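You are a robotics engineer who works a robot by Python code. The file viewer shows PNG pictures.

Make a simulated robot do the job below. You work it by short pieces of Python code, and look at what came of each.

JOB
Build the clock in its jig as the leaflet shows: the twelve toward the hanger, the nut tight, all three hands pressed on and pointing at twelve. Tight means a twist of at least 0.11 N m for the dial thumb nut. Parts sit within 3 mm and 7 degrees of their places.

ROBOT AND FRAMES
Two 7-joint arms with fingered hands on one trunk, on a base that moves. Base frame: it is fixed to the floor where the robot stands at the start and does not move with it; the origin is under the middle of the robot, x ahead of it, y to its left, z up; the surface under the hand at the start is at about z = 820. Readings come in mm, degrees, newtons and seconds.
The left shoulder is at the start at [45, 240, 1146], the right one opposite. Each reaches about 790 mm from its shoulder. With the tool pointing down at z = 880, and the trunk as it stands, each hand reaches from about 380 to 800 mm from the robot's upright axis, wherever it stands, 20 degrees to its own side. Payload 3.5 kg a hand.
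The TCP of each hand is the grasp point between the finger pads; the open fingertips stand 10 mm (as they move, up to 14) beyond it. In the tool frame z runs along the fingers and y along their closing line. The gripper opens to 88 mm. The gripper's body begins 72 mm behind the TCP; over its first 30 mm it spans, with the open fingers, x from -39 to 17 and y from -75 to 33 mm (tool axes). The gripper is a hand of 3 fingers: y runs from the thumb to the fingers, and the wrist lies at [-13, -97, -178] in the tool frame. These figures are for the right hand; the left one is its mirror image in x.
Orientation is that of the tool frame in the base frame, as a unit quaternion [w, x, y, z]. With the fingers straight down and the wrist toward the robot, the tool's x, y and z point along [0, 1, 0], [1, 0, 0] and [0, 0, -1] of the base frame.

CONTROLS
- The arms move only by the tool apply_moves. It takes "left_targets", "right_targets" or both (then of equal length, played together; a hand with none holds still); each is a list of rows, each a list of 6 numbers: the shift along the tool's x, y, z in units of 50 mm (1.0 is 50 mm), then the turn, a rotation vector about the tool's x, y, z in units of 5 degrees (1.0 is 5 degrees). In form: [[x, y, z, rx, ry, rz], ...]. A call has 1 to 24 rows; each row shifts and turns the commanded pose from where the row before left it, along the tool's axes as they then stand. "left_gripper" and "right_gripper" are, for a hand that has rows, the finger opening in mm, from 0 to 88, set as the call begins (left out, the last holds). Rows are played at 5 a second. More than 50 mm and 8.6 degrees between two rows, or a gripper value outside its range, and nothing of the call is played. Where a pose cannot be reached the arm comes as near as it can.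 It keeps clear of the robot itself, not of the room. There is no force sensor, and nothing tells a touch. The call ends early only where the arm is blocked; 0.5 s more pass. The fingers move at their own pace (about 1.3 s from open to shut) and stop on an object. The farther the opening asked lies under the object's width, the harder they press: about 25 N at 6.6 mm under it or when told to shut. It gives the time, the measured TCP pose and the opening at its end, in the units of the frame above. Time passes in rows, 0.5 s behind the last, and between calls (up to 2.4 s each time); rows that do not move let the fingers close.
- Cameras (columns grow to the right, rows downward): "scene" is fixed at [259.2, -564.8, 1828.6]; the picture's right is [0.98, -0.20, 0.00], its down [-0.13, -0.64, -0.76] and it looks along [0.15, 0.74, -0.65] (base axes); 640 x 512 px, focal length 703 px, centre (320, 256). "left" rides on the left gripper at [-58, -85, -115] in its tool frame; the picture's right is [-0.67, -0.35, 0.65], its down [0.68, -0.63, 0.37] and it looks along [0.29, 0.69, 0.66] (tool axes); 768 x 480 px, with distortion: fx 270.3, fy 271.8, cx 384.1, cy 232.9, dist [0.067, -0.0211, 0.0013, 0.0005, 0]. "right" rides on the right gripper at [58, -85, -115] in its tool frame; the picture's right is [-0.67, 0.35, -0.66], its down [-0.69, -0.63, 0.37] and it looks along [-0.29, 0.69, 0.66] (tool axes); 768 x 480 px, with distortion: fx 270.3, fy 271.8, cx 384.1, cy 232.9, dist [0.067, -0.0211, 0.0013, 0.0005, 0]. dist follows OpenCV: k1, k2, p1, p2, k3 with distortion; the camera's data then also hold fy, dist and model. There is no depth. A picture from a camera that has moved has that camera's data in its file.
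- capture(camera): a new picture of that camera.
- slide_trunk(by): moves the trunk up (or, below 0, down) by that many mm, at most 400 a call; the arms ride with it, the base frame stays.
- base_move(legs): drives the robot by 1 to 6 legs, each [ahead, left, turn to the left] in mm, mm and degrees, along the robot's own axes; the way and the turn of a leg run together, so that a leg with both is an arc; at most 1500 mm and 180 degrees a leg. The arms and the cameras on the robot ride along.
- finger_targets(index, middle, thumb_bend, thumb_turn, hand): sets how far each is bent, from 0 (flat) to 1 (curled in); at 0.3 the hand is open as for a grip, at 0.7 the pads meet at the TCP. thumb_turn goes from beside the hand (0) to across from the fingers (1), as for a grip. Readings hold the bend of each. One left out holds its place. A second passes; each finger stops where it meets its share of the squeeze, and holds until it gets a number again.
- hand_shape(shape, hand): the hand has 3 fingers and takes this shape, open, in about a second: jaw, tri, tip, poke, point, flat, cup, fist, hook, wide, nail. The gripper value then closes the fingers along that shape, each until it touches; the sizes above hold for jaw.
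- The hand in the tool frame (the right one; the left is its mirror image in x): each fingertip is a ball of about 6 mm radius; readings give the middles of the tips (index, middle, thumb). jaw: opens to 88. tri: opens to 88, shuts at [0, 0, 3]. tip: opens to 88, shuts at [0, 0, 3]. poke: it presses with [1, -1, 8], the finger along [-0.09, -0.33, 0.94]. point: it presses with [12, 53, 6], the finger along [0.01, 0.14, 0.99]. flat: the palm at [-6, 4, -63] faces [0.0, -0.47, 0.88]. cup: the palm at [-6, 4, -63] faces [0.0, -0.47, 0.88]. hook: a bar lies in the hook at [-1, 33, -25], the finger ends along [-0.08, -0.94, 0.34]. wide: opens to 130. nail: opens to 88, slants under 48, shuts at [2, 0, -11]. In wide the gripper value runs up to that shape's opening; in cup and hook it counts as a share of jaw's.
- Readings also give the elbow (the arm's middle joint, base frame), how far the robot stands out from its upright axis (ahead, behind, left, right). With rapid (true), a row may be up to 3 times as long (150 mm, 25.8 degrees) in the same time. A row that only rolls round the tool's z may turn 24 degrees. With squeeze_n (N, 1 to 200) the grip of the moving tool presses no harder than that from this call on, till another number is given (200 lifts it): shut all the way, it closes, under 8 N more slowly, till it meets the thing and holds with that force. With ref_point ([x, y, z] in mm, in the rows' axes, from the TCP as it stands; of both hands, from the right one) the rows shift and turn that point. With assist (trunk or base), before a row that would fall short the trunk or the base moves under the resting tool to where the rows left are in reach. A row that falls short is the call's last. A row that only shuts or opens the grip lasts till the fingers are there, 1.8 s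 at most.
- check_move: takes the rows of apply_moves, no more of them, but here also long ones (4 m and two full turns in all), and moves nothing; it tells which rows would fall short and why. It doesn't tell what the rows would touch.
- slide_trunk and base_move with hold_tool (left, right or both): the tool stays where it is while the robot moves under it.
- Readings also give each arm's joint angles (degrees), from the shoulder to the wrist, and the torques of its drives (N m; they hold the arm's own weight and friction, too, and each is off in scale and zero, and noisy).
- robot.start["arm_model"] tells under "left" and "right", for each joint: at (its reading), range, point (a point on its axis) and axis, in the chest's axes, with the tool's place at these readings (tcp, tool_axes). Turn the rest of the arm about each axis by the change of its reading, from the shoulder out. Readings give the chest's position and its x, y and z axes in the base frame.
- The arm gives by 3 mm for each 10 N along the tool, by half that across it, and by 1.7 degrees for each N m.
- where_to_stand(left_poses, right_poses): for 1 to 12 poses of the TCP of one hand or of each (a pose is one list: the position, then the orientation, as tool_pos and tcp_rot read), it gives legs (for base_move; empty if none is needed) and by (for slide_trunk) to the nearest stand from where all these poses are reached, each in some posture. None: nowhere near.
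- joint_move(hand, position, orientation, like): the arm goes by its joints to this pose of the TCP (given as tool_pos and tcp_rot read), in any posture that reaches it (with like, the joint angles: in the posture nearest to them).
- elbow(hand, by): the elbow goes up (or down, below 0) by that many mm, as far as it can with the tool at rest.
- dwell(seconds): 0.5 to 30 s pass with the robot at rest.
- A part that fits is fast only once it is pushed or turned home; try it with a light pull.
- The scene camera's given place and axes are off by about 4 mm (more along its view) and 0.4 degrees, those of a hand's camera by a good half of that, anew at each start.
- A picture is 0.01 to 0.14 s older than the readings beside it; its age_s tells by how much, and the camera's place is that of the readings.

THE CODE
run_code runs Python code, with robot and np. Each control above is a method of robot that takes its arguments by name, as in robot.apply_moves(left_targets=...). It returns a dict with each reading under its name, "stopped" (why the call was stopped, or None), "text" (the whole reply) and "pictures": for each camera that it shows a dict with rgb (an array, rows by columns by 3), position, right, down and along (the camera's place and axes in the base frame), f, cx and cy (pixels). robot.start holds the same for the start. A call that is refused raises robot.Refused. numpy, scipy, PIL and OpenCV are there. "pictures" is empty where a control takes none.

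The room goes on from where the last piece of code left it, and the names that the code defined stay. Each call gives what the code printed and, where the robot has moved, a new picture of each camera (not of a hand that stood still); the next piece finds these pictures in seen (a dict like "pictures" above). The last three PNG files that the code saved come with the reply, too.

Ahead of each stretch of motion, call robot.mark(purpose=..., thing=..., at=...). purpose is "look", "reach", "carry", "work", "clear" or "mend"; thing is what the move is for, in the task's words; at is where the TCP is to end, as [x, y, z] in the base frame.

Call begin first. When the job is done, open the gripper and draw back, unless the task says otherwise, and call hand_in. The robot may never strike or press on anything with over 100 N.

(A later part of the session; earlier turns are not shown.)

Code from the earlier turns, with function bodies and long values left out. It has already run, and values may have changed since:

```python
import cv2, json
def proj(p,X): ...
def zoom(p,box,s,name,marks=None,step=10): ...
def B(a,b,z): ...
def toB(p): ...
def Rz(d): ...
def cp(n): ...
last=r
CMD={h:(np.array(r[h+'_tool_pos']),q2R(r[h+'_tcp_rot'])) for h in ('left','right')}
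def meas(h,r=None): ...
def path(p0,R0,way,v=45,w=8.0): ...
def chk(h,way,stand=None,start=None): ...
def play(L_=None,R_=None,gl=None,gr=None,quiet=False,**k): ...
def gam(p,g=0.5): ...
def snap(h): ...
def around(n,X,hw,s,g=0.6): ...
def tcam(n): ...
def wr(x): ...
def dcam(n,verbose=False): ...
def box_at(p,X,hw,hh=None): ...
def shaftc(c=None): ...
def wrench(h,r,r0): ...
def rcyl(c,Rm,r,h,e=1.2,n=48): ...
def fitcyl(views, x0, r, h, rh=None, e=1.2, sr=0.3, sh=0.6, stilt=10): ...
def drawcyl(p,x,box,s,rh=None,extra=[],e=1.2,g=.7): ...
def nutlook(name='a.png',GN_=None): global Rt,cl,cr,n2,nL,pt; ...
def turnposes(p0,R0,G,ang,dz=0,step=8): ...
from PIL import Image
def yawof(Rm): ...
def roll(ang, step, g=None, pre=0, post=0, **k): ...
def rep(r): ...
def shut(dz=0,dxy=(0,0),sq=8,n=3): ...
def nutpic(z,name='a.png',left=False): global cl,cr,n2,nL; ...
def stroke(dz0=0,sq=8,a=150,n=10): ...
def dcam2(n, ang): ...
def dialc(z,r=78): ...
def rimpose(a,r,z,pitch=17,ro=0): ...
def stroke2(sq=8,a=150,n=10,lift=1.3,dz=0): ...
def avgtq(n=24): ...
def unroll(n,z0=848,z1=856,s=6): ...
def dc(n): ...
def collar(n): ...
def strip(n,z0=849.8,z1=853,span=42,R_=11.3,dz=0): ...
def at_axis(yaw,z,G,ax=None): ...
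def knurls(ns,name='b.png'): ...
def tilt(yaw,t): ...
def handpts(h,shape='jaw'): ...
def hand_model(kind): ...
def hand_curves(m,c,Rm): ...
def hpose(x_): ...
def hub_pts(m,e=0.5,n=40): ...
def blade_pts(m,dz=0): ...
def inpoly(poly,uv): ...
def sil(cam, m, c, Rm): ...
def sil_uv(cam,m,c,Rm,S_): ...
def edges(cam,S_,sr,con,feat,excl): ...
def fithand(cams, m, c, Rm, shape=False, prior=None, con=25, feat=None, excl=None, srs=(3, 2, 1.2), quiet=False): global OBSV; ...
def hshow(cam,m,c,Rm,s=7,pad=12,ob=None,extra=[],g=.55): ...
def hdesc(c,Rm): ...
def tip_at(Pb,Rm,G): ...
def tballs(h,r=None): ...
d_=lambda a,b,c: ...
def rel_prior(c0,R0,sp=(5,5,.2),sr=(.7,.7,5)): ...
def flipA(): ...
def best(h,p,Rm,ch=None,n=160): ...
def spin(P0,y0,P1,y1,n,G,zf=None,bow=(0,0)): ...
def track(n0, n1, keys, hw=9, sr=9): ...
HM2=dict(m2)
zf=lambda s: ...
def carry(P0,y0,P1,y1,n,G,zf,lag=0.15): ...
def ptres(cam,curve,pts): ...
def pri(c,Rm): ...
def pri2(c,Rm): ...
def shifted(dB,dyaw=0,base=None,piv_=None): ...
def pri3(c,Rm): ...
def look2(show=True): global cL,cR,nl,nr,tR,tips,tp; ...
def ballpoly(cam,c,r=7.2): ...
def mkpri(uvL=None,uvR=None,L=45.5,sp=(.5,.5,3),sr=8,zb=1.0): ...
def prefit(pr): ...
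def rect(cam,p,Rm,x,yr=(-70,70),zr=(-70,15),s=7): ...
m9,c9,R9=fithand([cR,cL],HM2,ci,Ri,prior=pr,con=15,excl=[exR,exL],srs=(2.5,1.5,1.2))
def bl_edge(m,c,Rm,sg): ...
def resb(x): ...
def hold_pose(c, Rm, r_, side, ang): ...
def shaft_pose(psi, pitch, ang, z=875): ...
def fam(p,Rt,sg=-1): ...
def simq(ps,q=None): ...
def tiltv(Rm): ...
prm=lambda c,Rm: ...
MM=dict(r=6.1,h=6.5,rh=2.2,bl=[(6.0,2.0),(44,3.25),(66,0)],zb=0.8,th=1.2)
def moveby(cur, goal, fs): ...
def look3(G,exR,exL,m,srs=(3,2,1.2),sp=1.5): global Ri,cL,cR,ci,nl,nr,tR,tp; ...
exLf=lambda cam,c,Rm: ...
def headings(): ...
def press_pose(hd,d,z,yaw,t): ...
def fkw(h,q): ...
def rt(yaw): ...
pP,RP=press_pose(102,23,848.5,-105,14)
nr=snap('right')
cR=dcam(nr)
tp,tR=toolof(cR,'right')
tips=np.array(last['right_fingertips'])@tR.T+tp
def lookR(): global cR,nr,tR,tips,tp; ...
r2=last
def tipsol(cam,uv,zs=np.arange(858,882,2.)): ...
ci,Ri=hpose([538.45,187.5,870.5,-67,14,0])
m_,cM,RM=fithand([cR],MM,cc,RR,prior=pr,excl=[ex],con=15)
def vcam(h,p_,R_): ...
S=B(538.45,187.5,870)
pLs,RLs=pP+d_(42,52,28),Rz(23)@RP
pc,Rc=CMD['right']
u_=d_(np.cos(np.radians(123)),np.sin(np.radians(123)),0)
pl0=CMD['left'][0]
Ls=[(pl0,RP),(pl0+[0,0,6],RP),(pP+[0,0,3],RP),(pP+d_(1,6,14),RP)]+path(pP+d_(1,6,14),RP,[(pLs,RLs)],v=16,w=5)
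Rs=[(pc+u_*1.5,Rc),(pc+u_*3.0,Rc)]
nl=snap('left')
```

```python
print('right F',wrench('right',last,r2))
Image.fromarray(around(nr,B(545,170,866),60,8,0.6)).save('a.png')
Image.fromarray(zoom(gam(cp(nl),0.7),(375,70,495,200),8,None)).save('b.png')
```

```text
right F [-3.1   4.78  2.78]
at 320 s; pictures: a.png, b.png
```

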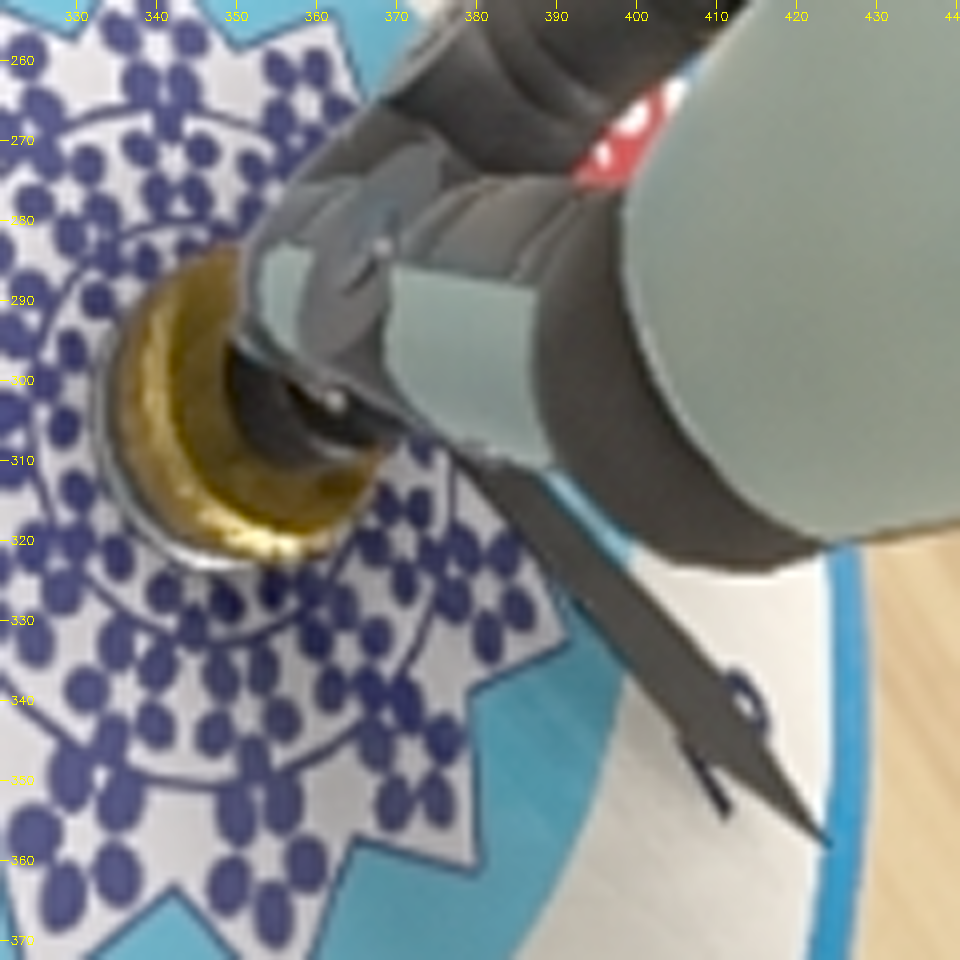

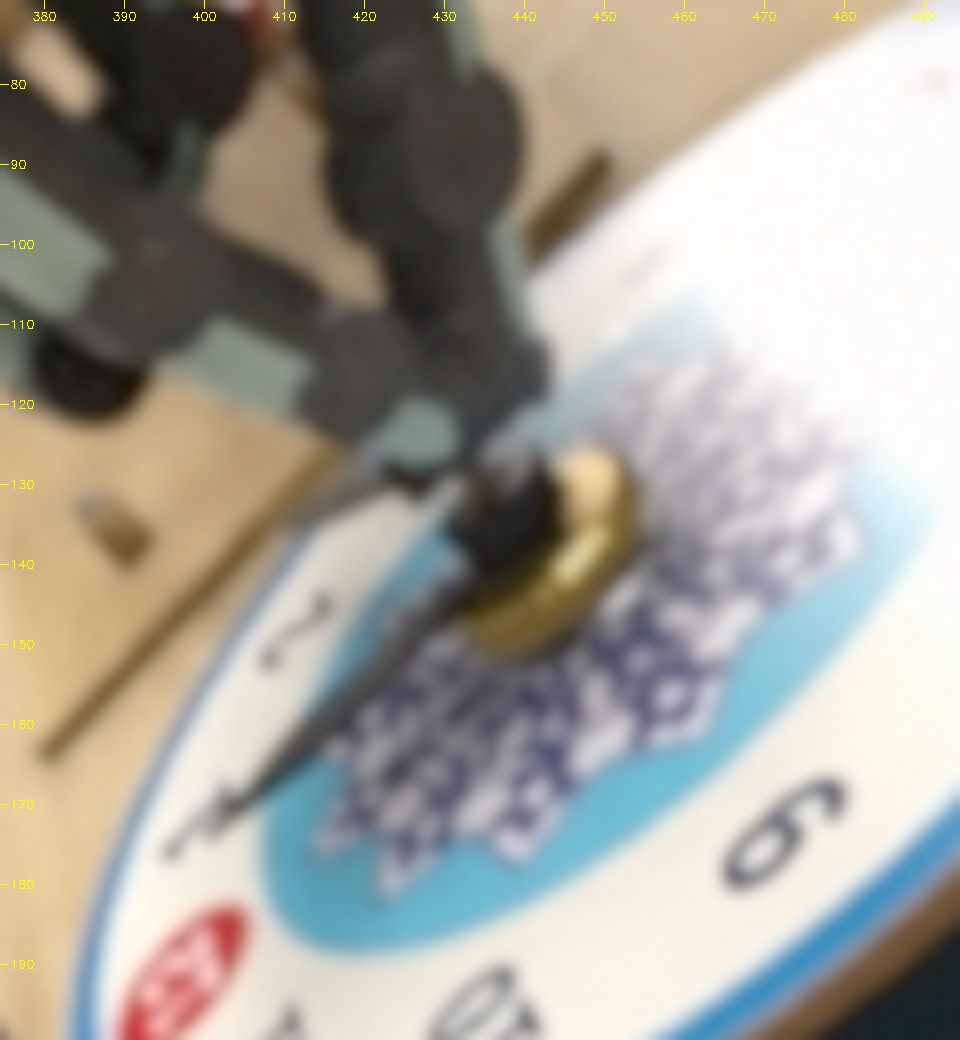

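```python
S0=B(538.45,187.5,0)
def minpose(uv,guess,show=True):
    global ci,Ri,cM,RM
    ci,Ri=hpose(guess);pr=mkpri(uvR=None if uv is None else np.array(uv),L=66,sp=(.6,.6,4),sr=12,zb=0.8);cc,RR=prefit(pr)
    return cc,RR,pr
def orbit(th0,F0,F1,n,dz=0,C=(0.5,1.5)):
    # from the true pose tp,tR: turn about the shaft, allowing for the give of arm and trunk
    mid=(tips[0]+tips[2])/2;u0=toB(mid-S0)[:2];a0=np.arctan2(u0[1],u0[0]);pc,Rc=CMD['right'];out=[]
    for i in range(1,n+1):
        s=i/n;th=th0*s;Q=Rz(th);F=F0+(F1-F0)*s;a=a0+np.radians(th)
        dF=F*np.array([np.cos(a),np.sin(a)])-F0*np.array([np.cos(a0),np.sin(a0)])
        p=S0+Q@(tp-S0)+(pc-tp)-d_(*(np.array(C)*dF),0)+d_(np.cos(a),np.sin(a),0)*0.55*(F0-F)+[0,0,dz*s]
        out.append((p,Q@Rc))
    return out
Rs=orbit(35,3.3,3.0,6)
for p_,R_ in Rs:print(toB(p_),yawof(R_))
chk('right',Rs)
robot.mark(purpose='mend',thing='minute hand',at=list(Rs[-1][0]))
play(R_=Rs)
lookR();nl=snap('left')
Image.fromarray(around(nr,B(550,175,866),70,7,0.6)).save('a.png')
Image.fromarray(zoom(gam(cp(nl),0.7),(365,70,495,200),8,None)).save('b.png')
```

```text
[536.14 190.74 879.39] 25.833333333333343
[535.46 190.71 879.39] 31.666666666666657
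[534.8  190.63 879.39] 37.5
[534.18 190.49 879.39] 43.333333333333314
[533.6  190.3  879.39] 49.166666666666686
[533.06 190.05 879.39] 55.0
every row is in reach
right fingertips at the last pose, as now bent (base frame): [[420.0, 377.0, 876.0], [428.0, 370.0, 927.0], [419.0, 373.0, 876.0]]
t 321.2 chest [24.2, 127.4, 1149.1]
right [422.  378.  878.7] B [533.54 190.53 878.7 ] err [ 0.26  0.62 -0.69] rot err [ 0.57 -0.07 -0.18] w 0.0 
   q [97.3, 32.7, -97.0, 98.9, 64.8, -40.6, 65.2] el [460.2, 9.5, 1169.6] tips [[1.7, -0.3, 2.5], [-6.0, -2.3, -47.8], [0.9, -3.3, 2.4]]
R119 dial seen at [539.64 184.81 848.  ] twelve 0.92 tilt [ 0.81 -0.35] n 17 rms 0.12
R119 PT [531.37 192.93 873.7 ] idx [529.79 193.65 874.16] thumb [528.7  190.74 874.08] shaft in tool [-8.91 -0.32  3.1 ] cmd-true [ 1.83 -2.74  2.69] yaw 54.6 w 0.0 [[1.7, -0.3, 2.5], [-6.0, -2.3, -47.8], [0.9, -3.3, 2.4]]
at 321 s; pictures: scene, right, a.png, b.png
```

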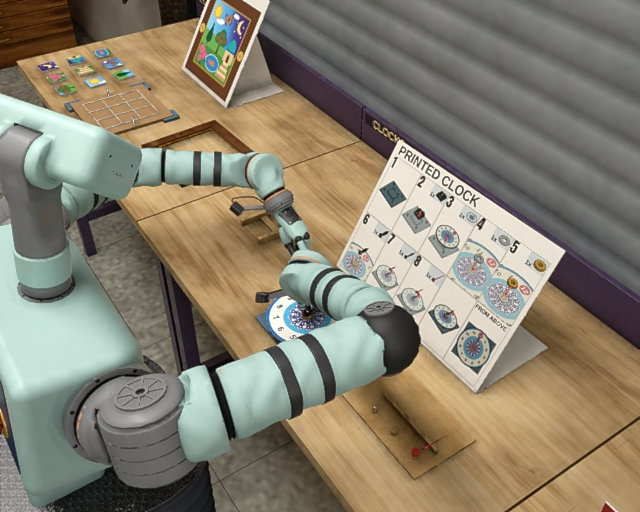

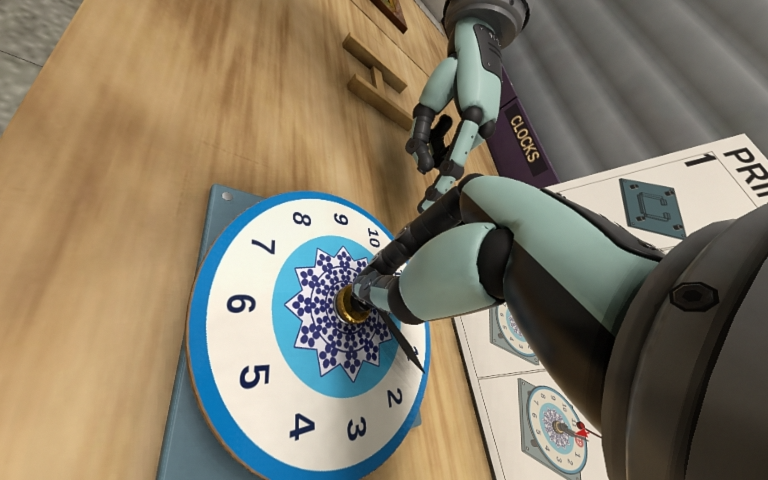

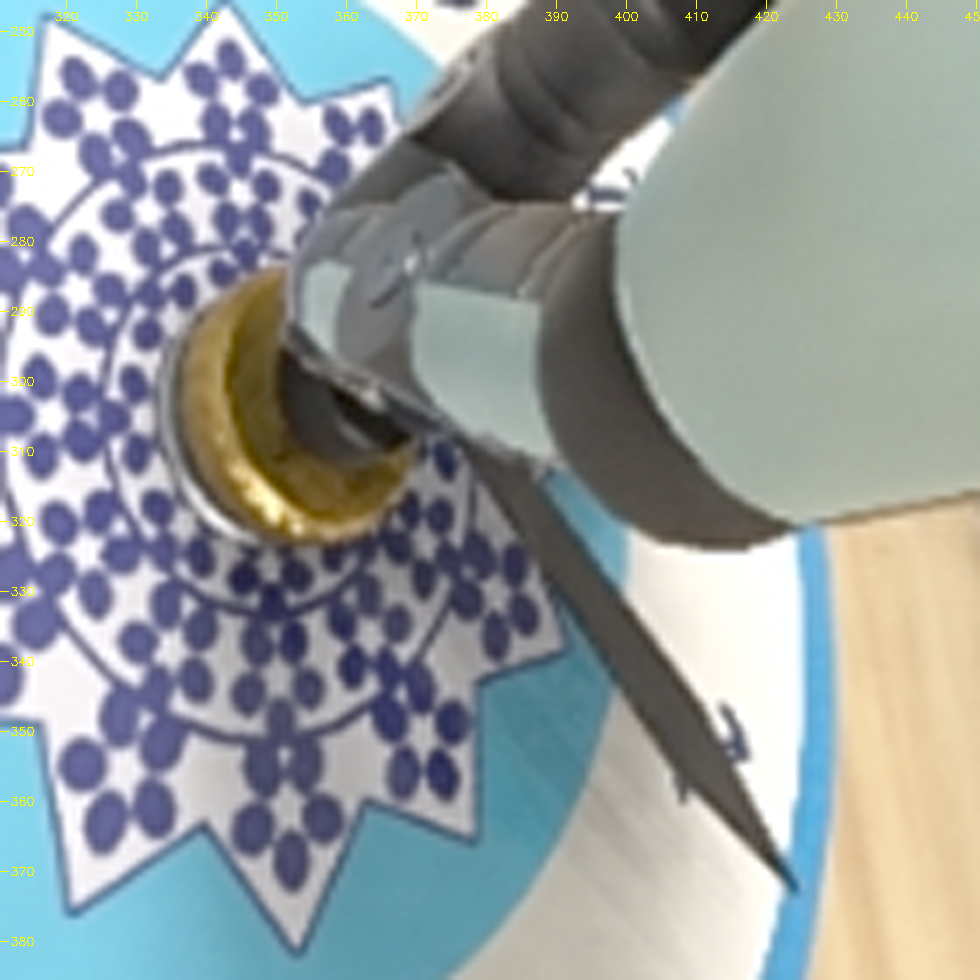

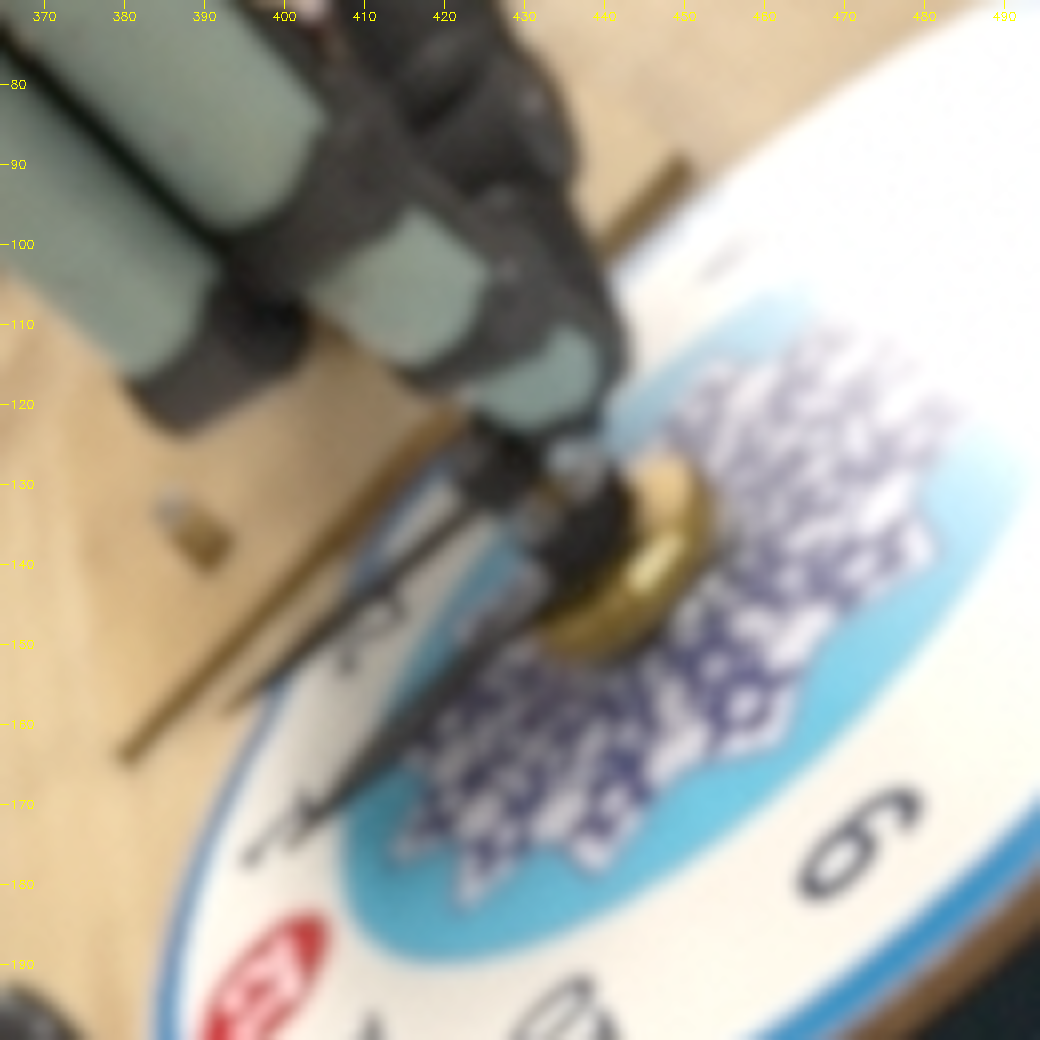

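```python
def minfit(uv,guess):
    global cM,RM
    cc,RR,pr=minpose(uv,guess)
    ex=[[(300,200),(470,200),(470,318),(423,323),(414,326),(400,324),(390,315),(378,311),(365,308),(300,330)]]
    m_,cM,RM=fithand([cR],MM,cc,RR,prior=pr,excl=[ex],con=15)
    print(hdesc(cM,RM));print('hub centre',toB(cM+RM[:,2]*3.25),'tip',toB(cM+RM@[66,0,.8]),'at 45',toB(cM+RM@[45,0,.2]))
    Image.fromarray(hshow(cR,MM,cM,RM,s=8,pad=25,ob=OBSV[0],extra=shaftc((538.45,187.5)))).save('a.png')
minfit((424.7,373.5),[538.45,187.5,868.5,-38,10,0])
print('right F',wrench('right',last,r2))
```

```text
pre foot [538.45 187.49 868.49] heading -41.3 blade rise -9.7 axis [ 0.13 -0.1   0.99] 0.03802795223481739
n [52] rms 0.11 sd [0.59 0.59 0.66 1.55 0.77 0.71] 
foot [538.48 187.38 868.21] heading -41.2 blade rise -9.7 axis [ 0.15 -0.08  0.99]
hub centre [538.97 187.11 871.41] tip [587.55 144.47 857.86] at 45 [571.88 158.15 860.81]
right F [-3.67  1.79  0.08]
at 321 s; pictures: a.png
```

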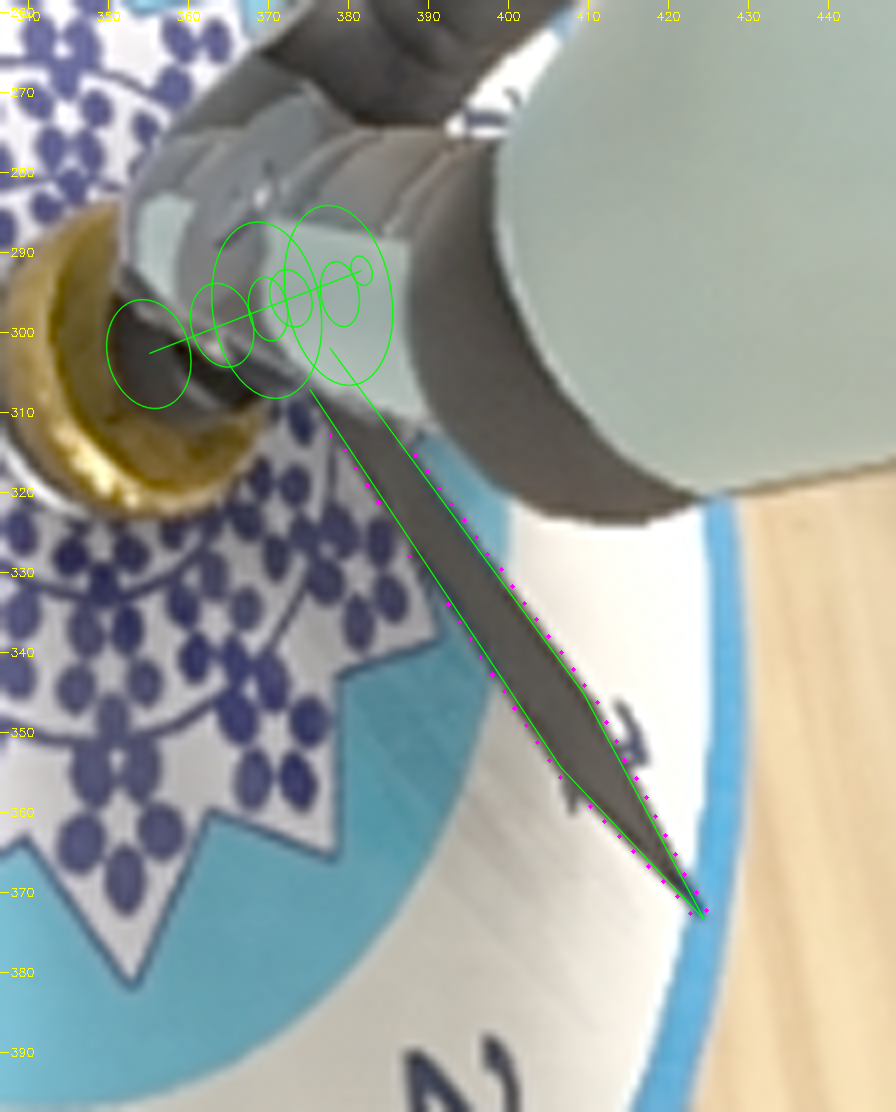

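```python
Rs=orbit(44,3.0,2.8,7,dz=1.3)
for p_,R_ in Rs:print(toB(p_),yawof(R_))
chk('right',Rs)
robot.mark(purpose='mend',thing='minute hand',at=list(Rs[-1][0]))
play(R_=Rs)
lookR();nl=snap('left')
Image.fromarray(around(nr,B(555,185,866),70,7,0.6)).save('a.png')
Image.fromarray(zoom(gam(cp(nl),0.7),(365,70,495,200),8,None)).save('b.png')
```

```text
[532.56 189.7  879.57] 61.28571428571428
[532.14 189.31 879.76] 67.57142857142856
[531.8  188.87 879.94] 73.85714285714286
[531.54 188.39 880.13] 80.14285714285711
[531.37 187.88 880.32] 86.42857142857144
[531.29 187.34 880.5 ] 92.71428571428572
[531.31 186.79 880.69] 99.0
every row is in reach
right fingertips at the last pose, as now bent (base frame): [[420.0, 372.0, 877.0], [430.0, 372.0, 928.0], [423.0, 369.0, 877.0]]
t 323.0 chest [24.1, 128.0, 1149.2]
right [422.5 373.2 878.4] B [532.19 185.9  878.4 ] err [ 1.15 -0.49 -2.29] rot err [0.09 0.01 0.26] w 0.0 
   q [88.2, 30.0, -83.9, 79.7, 128.3, -51.5, -32.3] el [458.1, 10.1, 1124.2] tips [[2.0, 1.1, 3.7], [-6.0, -2.3, -47.8], [1.9, -2.3, 1.7]]
R120 dial seen at [539.93 185.47 850.15] twelve 0.71 tilt [3.13 0.49] n 15 rms 0.11
R120 PT [528.76 188.11 872.39] idx [526.65 188.93 871.64] thumb [527.18 185.47 873.45] shaft in tool [-9.47 -2.11  3.42] cmd-true [ 2.69 -1.13  5.31] yaw 99.0 w 0.0 [[2.0, 1.1, 3.7], [-6.0, -2.3, -47.8], [1.9, -2.3, 1.7]]
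at 323 s; pictures: scene, right, a.png, b.png
```

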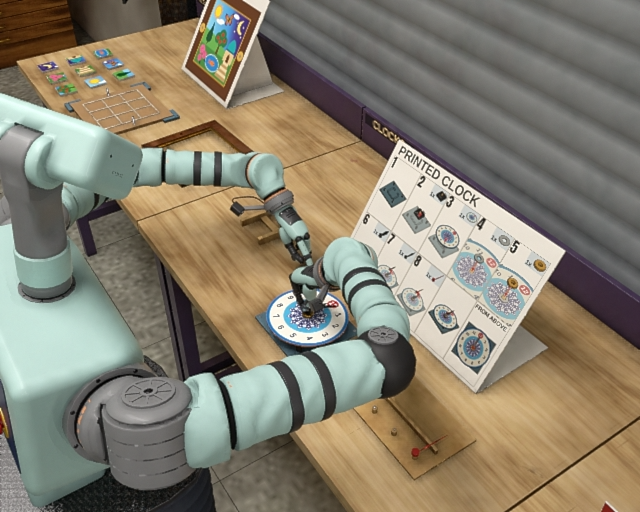

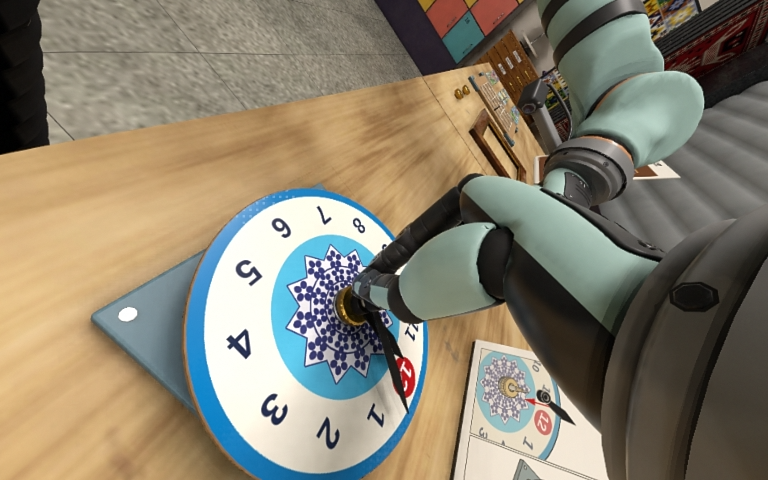

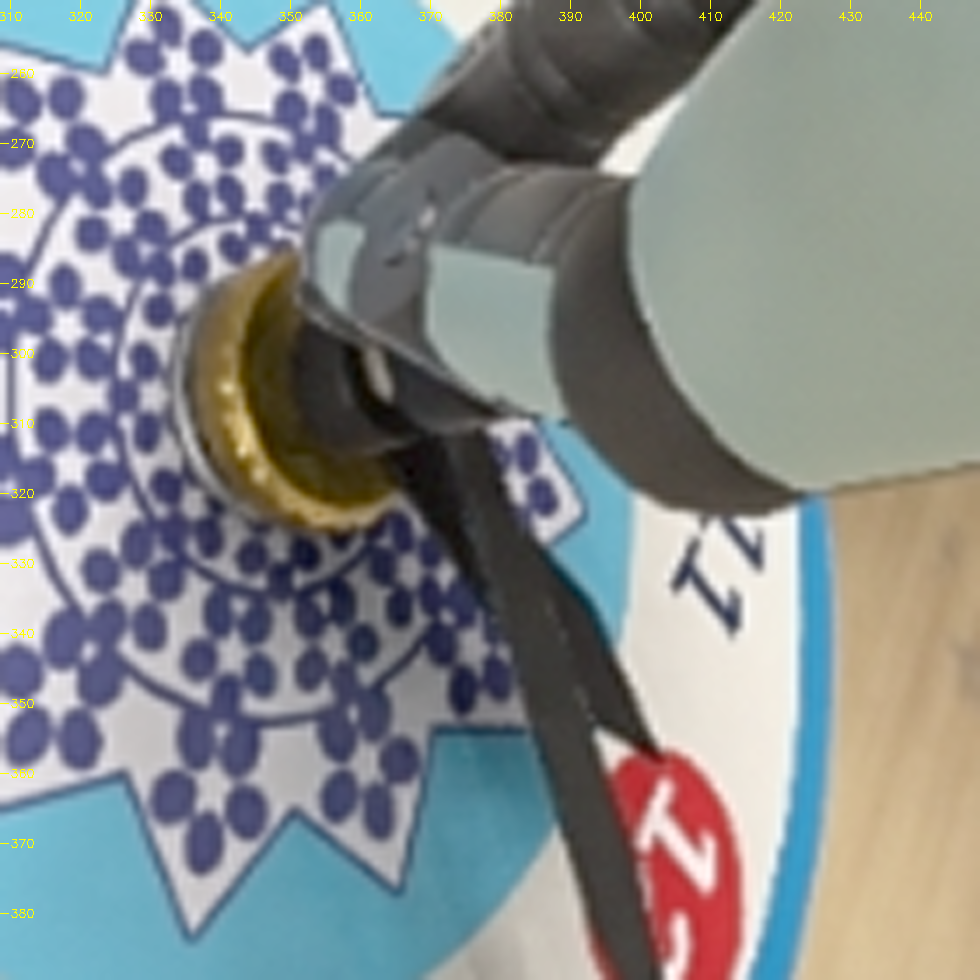

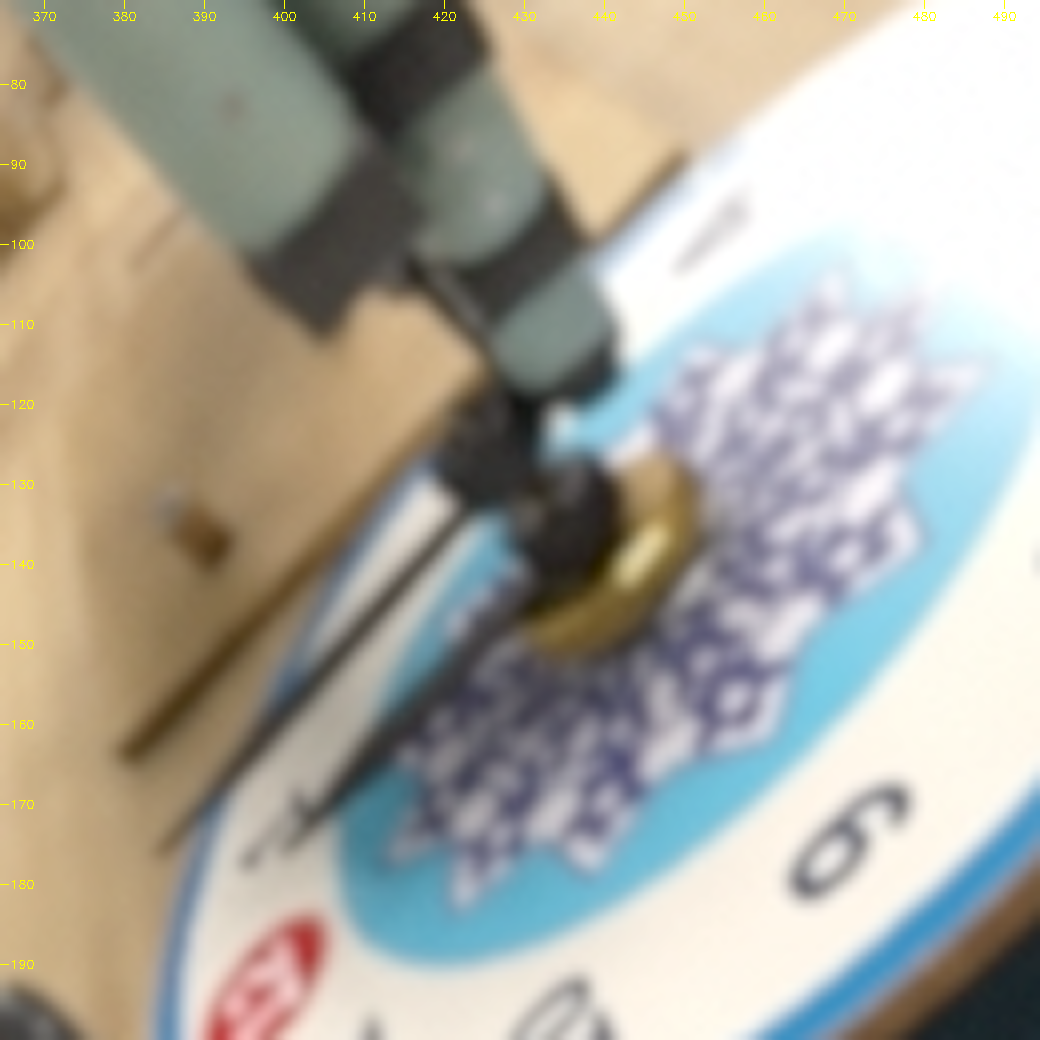

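```python
Image.fromarray(zoom(gam(cp(nr),0.6),(380,370,430,425),10,None)).save('b.png')
def minfit(uv,guess,ex=None):
    global cM,RM
    cc,RR,pr=minpose(uv,guess)
    ex=ex or [[(300,200),(470,200),(470,318),(423,323),(414,326),(400,324),(390,315),(378,311),(365,308),(300,330)]]
    m_,cM,RM=fithand([cR],MM,cc,RR,prior=pr,excl=[ex],con=15)
    print(hdesc(cM,RM));print('hub centre',toB(cM+RM[:,2]*3.25),'tip',toB(cM+RM@[66,0,.8]),'at 45',toB(cM+RM@[45,0,.2]))
    Image.fromarray(hshow(cR,MM,cM,RM,s=8,pad=25,ob=OBSV[0],extra=shaftc((538.45,187.5))+hand_curves(HM2,c9,R9))).save('a.png')
minfit((408.3,413),[538.45,187.5,868.5,-8,5,0],ex=[[(300,200),(470,200),(470,318),(423,323),(412,356),(398,356),(378,345),(360,330),(300,330)]])
print('right F',wrench('right',last,r2))
```

```text
pre foot [538.46 187.47 868.13] heading -18.9 blade rise -7.9 axis [ 0.14 -0.03  0.99] 0.44361197680291664
n [48] rms 0.21 sd [0.59 0.6  0.63 1.56 0.87 0.83] 
foot [538.52 187.39 868.02] heading -19.1 blade rise -8.0 axis [ 0.14 -0.01  0.99]
hub centre [538.99 187.35 871.23] tip [600.41 166.04 859.62] at 45 [580.67 172.84 861.95]
right F [-1.34 -2.56 -1.71]
at 323 s; pictures: b.png, a.png
```

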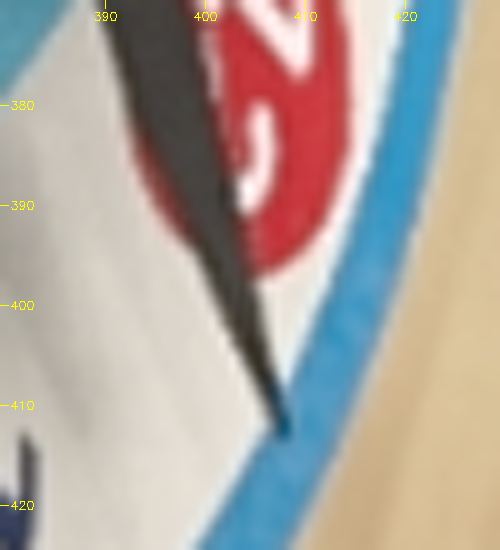

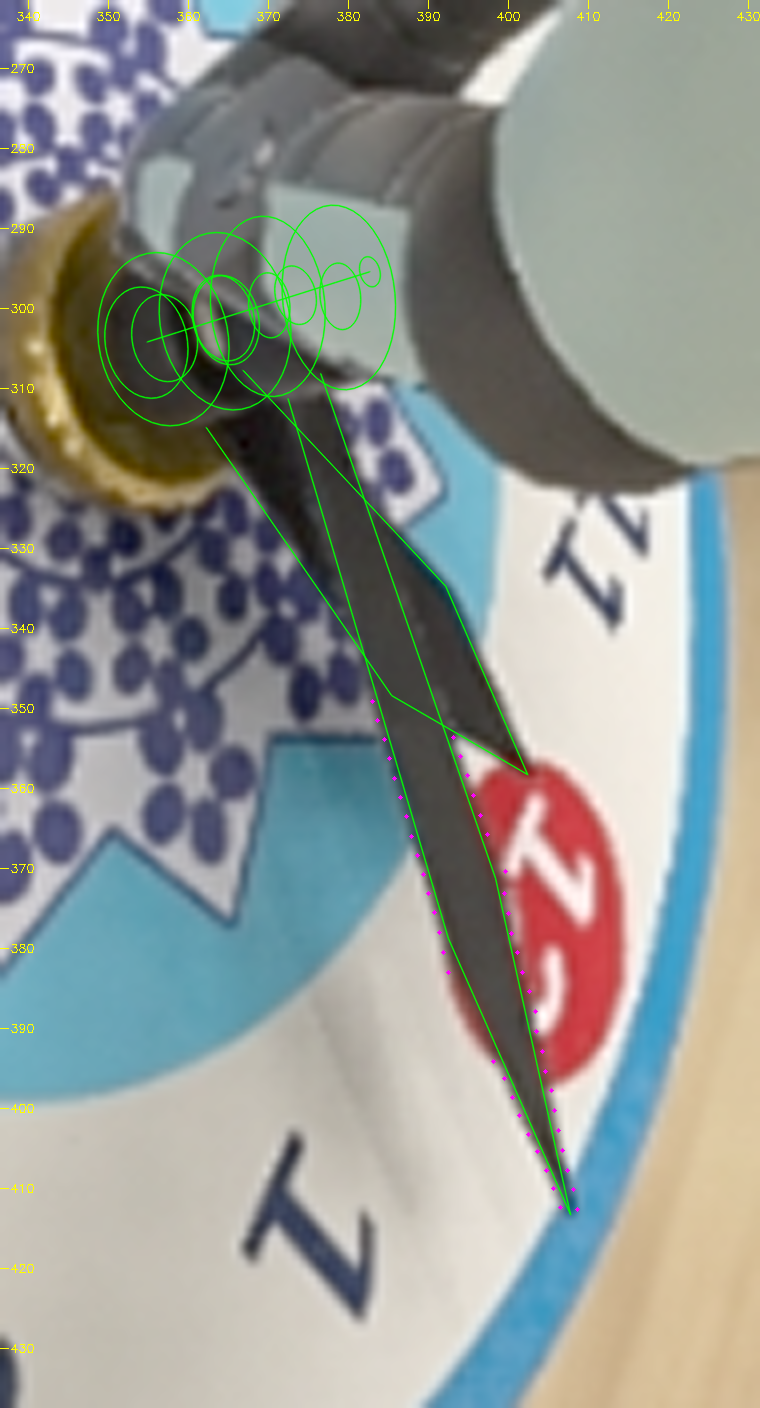

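```python
pc,Rc=CMD['right'];Rs=[]
piv=B(541.0,187.3,0)
for s in (1/3,2/3,1):
    Q=Rz(8*s);Rs.append((piv+Q@(pc-piv)+d_(-2.2,-0.1,-1.0)*s,Q@Rc))
for p_,R_ in Rs:print(toB(p_),yawof(R_))
robot.mark(purpose='mend',thing='minute hand',at=list(Rs[-1][0]))
play(R_=Rs)
lookR();nl=snap('left')
Image.fromarray(zoom(gam(cp(nr),0.6),(330,270,440,425),7,None)).save('a.png')
Image.fromarray(zoom(gam(cp(nl),0.7),(365,70,495,200),8,None)).save('b.png')
```

```text
[530.61 186.31 880.35] 101.66666666666663
[529.93 185.82 880.02] 104.33333333333331
[529.27 185.35 879.69] 107.0
t 324.0 chest [24.3, 128.1, 1149.2]
right [419.2 369.2 877.9] B [527.62 183.44 877.9 ] err [-0.81 -2.39 -1.79] rot err [-0.08  0.   -0.15] w 0.0 
   q [86.6, 28.1, -80.8, 75.6, 133.7, -60.0, -40.0] el [455.1, 13.5, 1110.7] tips [[1.4, 1.2, 2.2], [-6.0, -2.3, -47.8], [-0.3, -2.1, 0.8]]
R121 dial seen at [539.9  186.3  850.99] twelve 0.88 tilt [2.   0.45] n 15 rms 0.15
R121 PT [526.75 184.77 871.71] idx [525.05 185.47 872.52] thumb [527.6  182.72 873.81] shaft in tool [-11.99  -0.76   3.37] cmd-true [2.58 0.75 4.98] yaw 106.8 w 0.0 [[1.4, 1.2, 2.2], [-6.0, -2.3, -47.8], [-0.3, -2.1, 0.8]]
at 324 s; pictures: scene, right, a.png, b.png
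```

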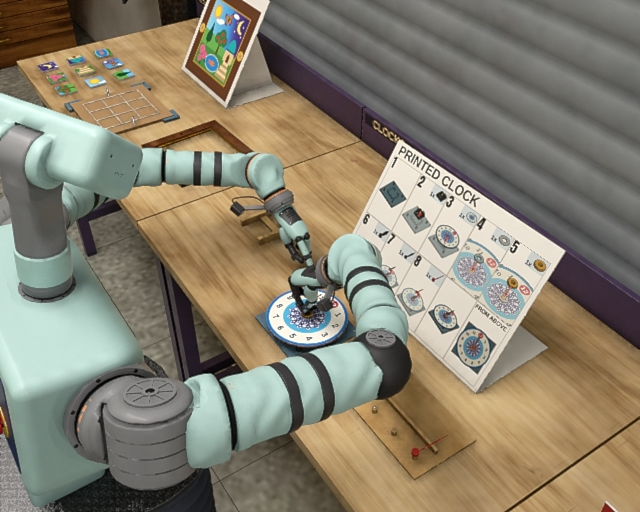

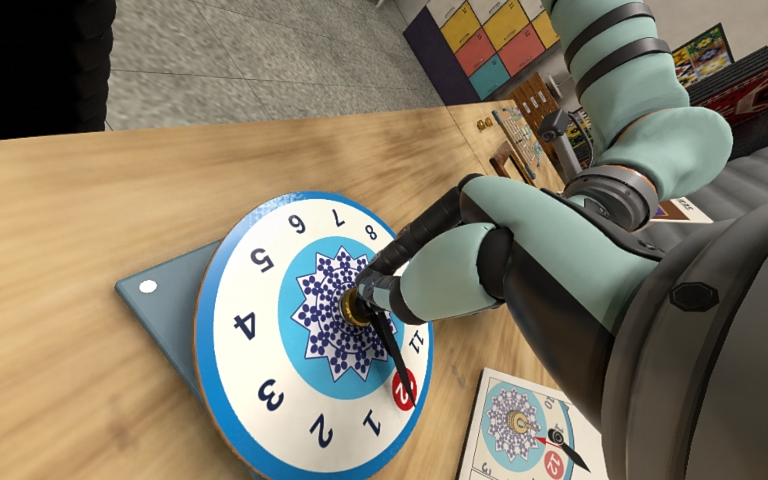

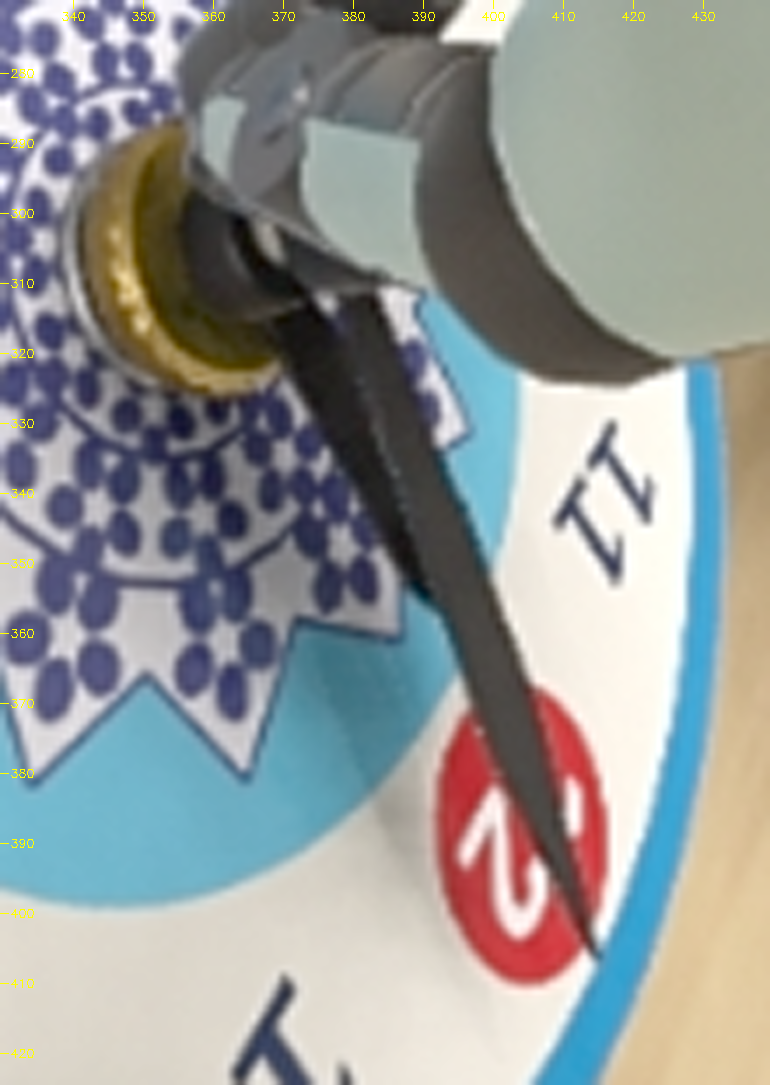

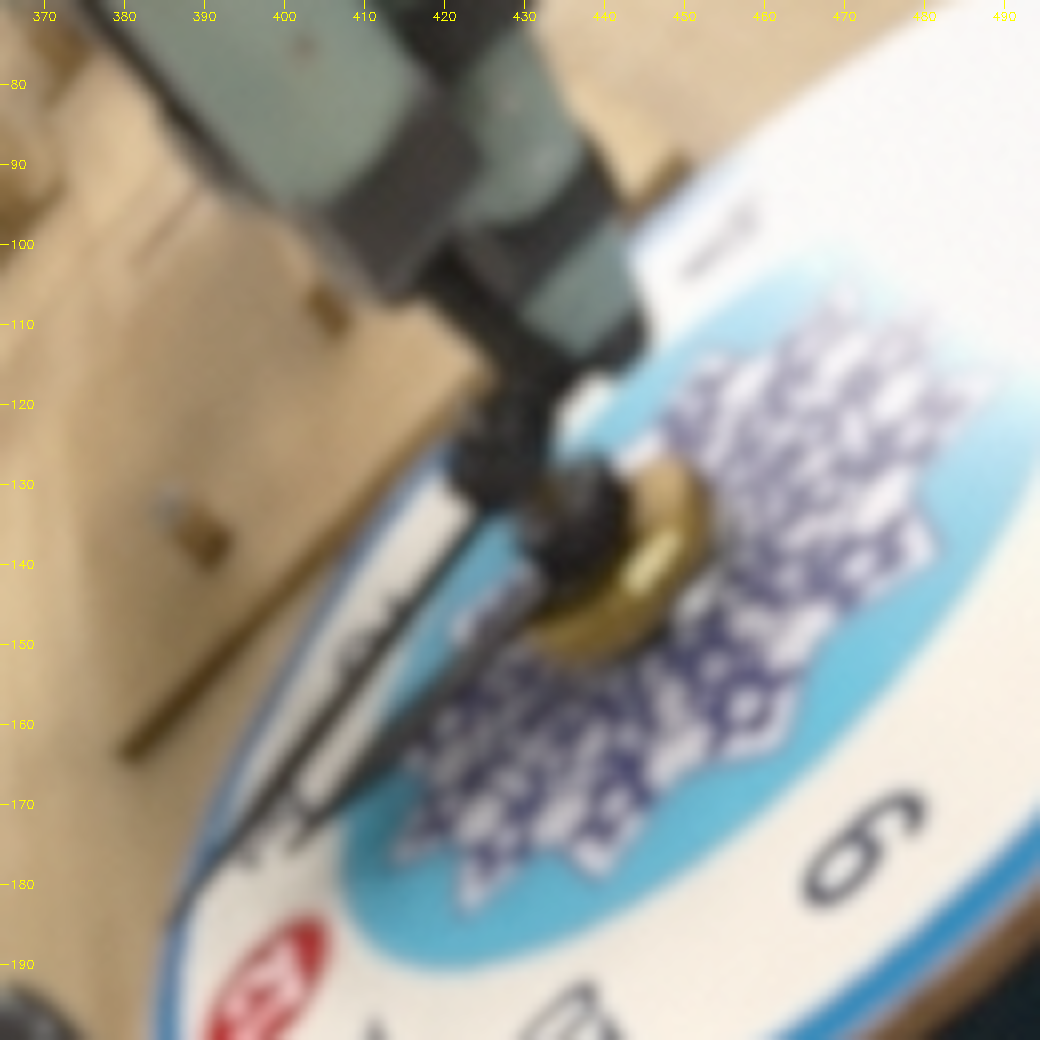

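```python
minfit((415.7,407.3),[538.45,187.5,868.5,-8,8,0],ex=[[(300,200),(470,200),(470,318),(423,323),(412,356),(398,358),(378,358),(360,330),(300,330)]])
print(nl)
k=int(nl[1:]);ims=[zoom(gam(cp('L%d'%i),0.7),(380,40,640,280),3,None,step=20) for i in (k-3,k)]
Image.fromarray(np.hstack(ims)).save('b.png')
def flow(n0,n1,pts,hw=7):
    a=cp(n0)['rgb'].mean(2).astype(np.float32);b=cp(n1)['rgb'].mean(2).astype(np.float32)
    p0=np.float32(pts).reshape(-1,1,2);p1,st,er=cv2.calcOpticalFlowPyrLK(a.astype(np.uint8),b.astype(np.uint8),p0,None,winSize=(2*hw+1,2*hw+1),maxLevel=1);return (p1-p0).reshape(-1,2)
pts=[(512,80),(524,100),(472,175),(438,198),(409,204),(397,192),(594,119),(420,265),(617,120)]
for i in (k-2,k-1,k):print(i,flow('L%d'%(k-3),'L%d'%i,pts).round(1).tolist())
```

```text
pre foot [538.45 187.5  868.39] heading -7.9 blade rise -9.4 axis [ 0.16 -0.02  0.99] 0.0068156850400035935
n [34] rms 0.25 sd [0.58 0.59 0.68 1.88 1.06 0.82] 
foot [538.46 187.5  868.21] heading -7.9 blade rise -9.7 axis [ 0.17 -0.02  0.99]
hub centre [539.   187.43 871.42] tip [603.03 178.56 857.89] at 45 [582.43 181.41 860.84]
L80
78 [[-1.100000023841858, -0.20000000298023224], [12.199999809265137, 6.400000095367432], [-0.6000000238418579, 1.2999999523162842], [-0.20000000298023224, 1.2999999523162842], [0.4000000059604645, 1.0], [0.20000000298023224, 1.0], [-2.0999999046325684, 1.7000000476837158], [0.0, 0.30000001192092896], [-1.7000000476837158, 1.7999999523162842]]
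79 [[27.299999237060547, -9.199999809265137], [10.0, -24.0], [-1.7000000476837158, 0.8999999761581421], [-0.5, 1.7999999523162842], [0.4000000059604645, 1.7000000476837158], [0.0, 1.5], [-2.0, 1.7000000476837158], [0.30000001192092896, 0.20000000298023224], [-0.699999988079071, 1.2000000476837158]]
80 [[-1.600000023841858, -2.299999952316284], [-1.100000023841858, -1.2000000476837158], [-0.0, 2.0], [0.6000000238418579, 2.4000000953674316], [0.699999988079071, 2.200000047683716], [0.10000000149011612, 1.600000023841858], [-1.5, 1.2999999523162842], [-0.10000000149011612, 0.20000000298023224], [-0.5, 0.699999988079071]]
at 324 s; pictures: a.png, b.png
```

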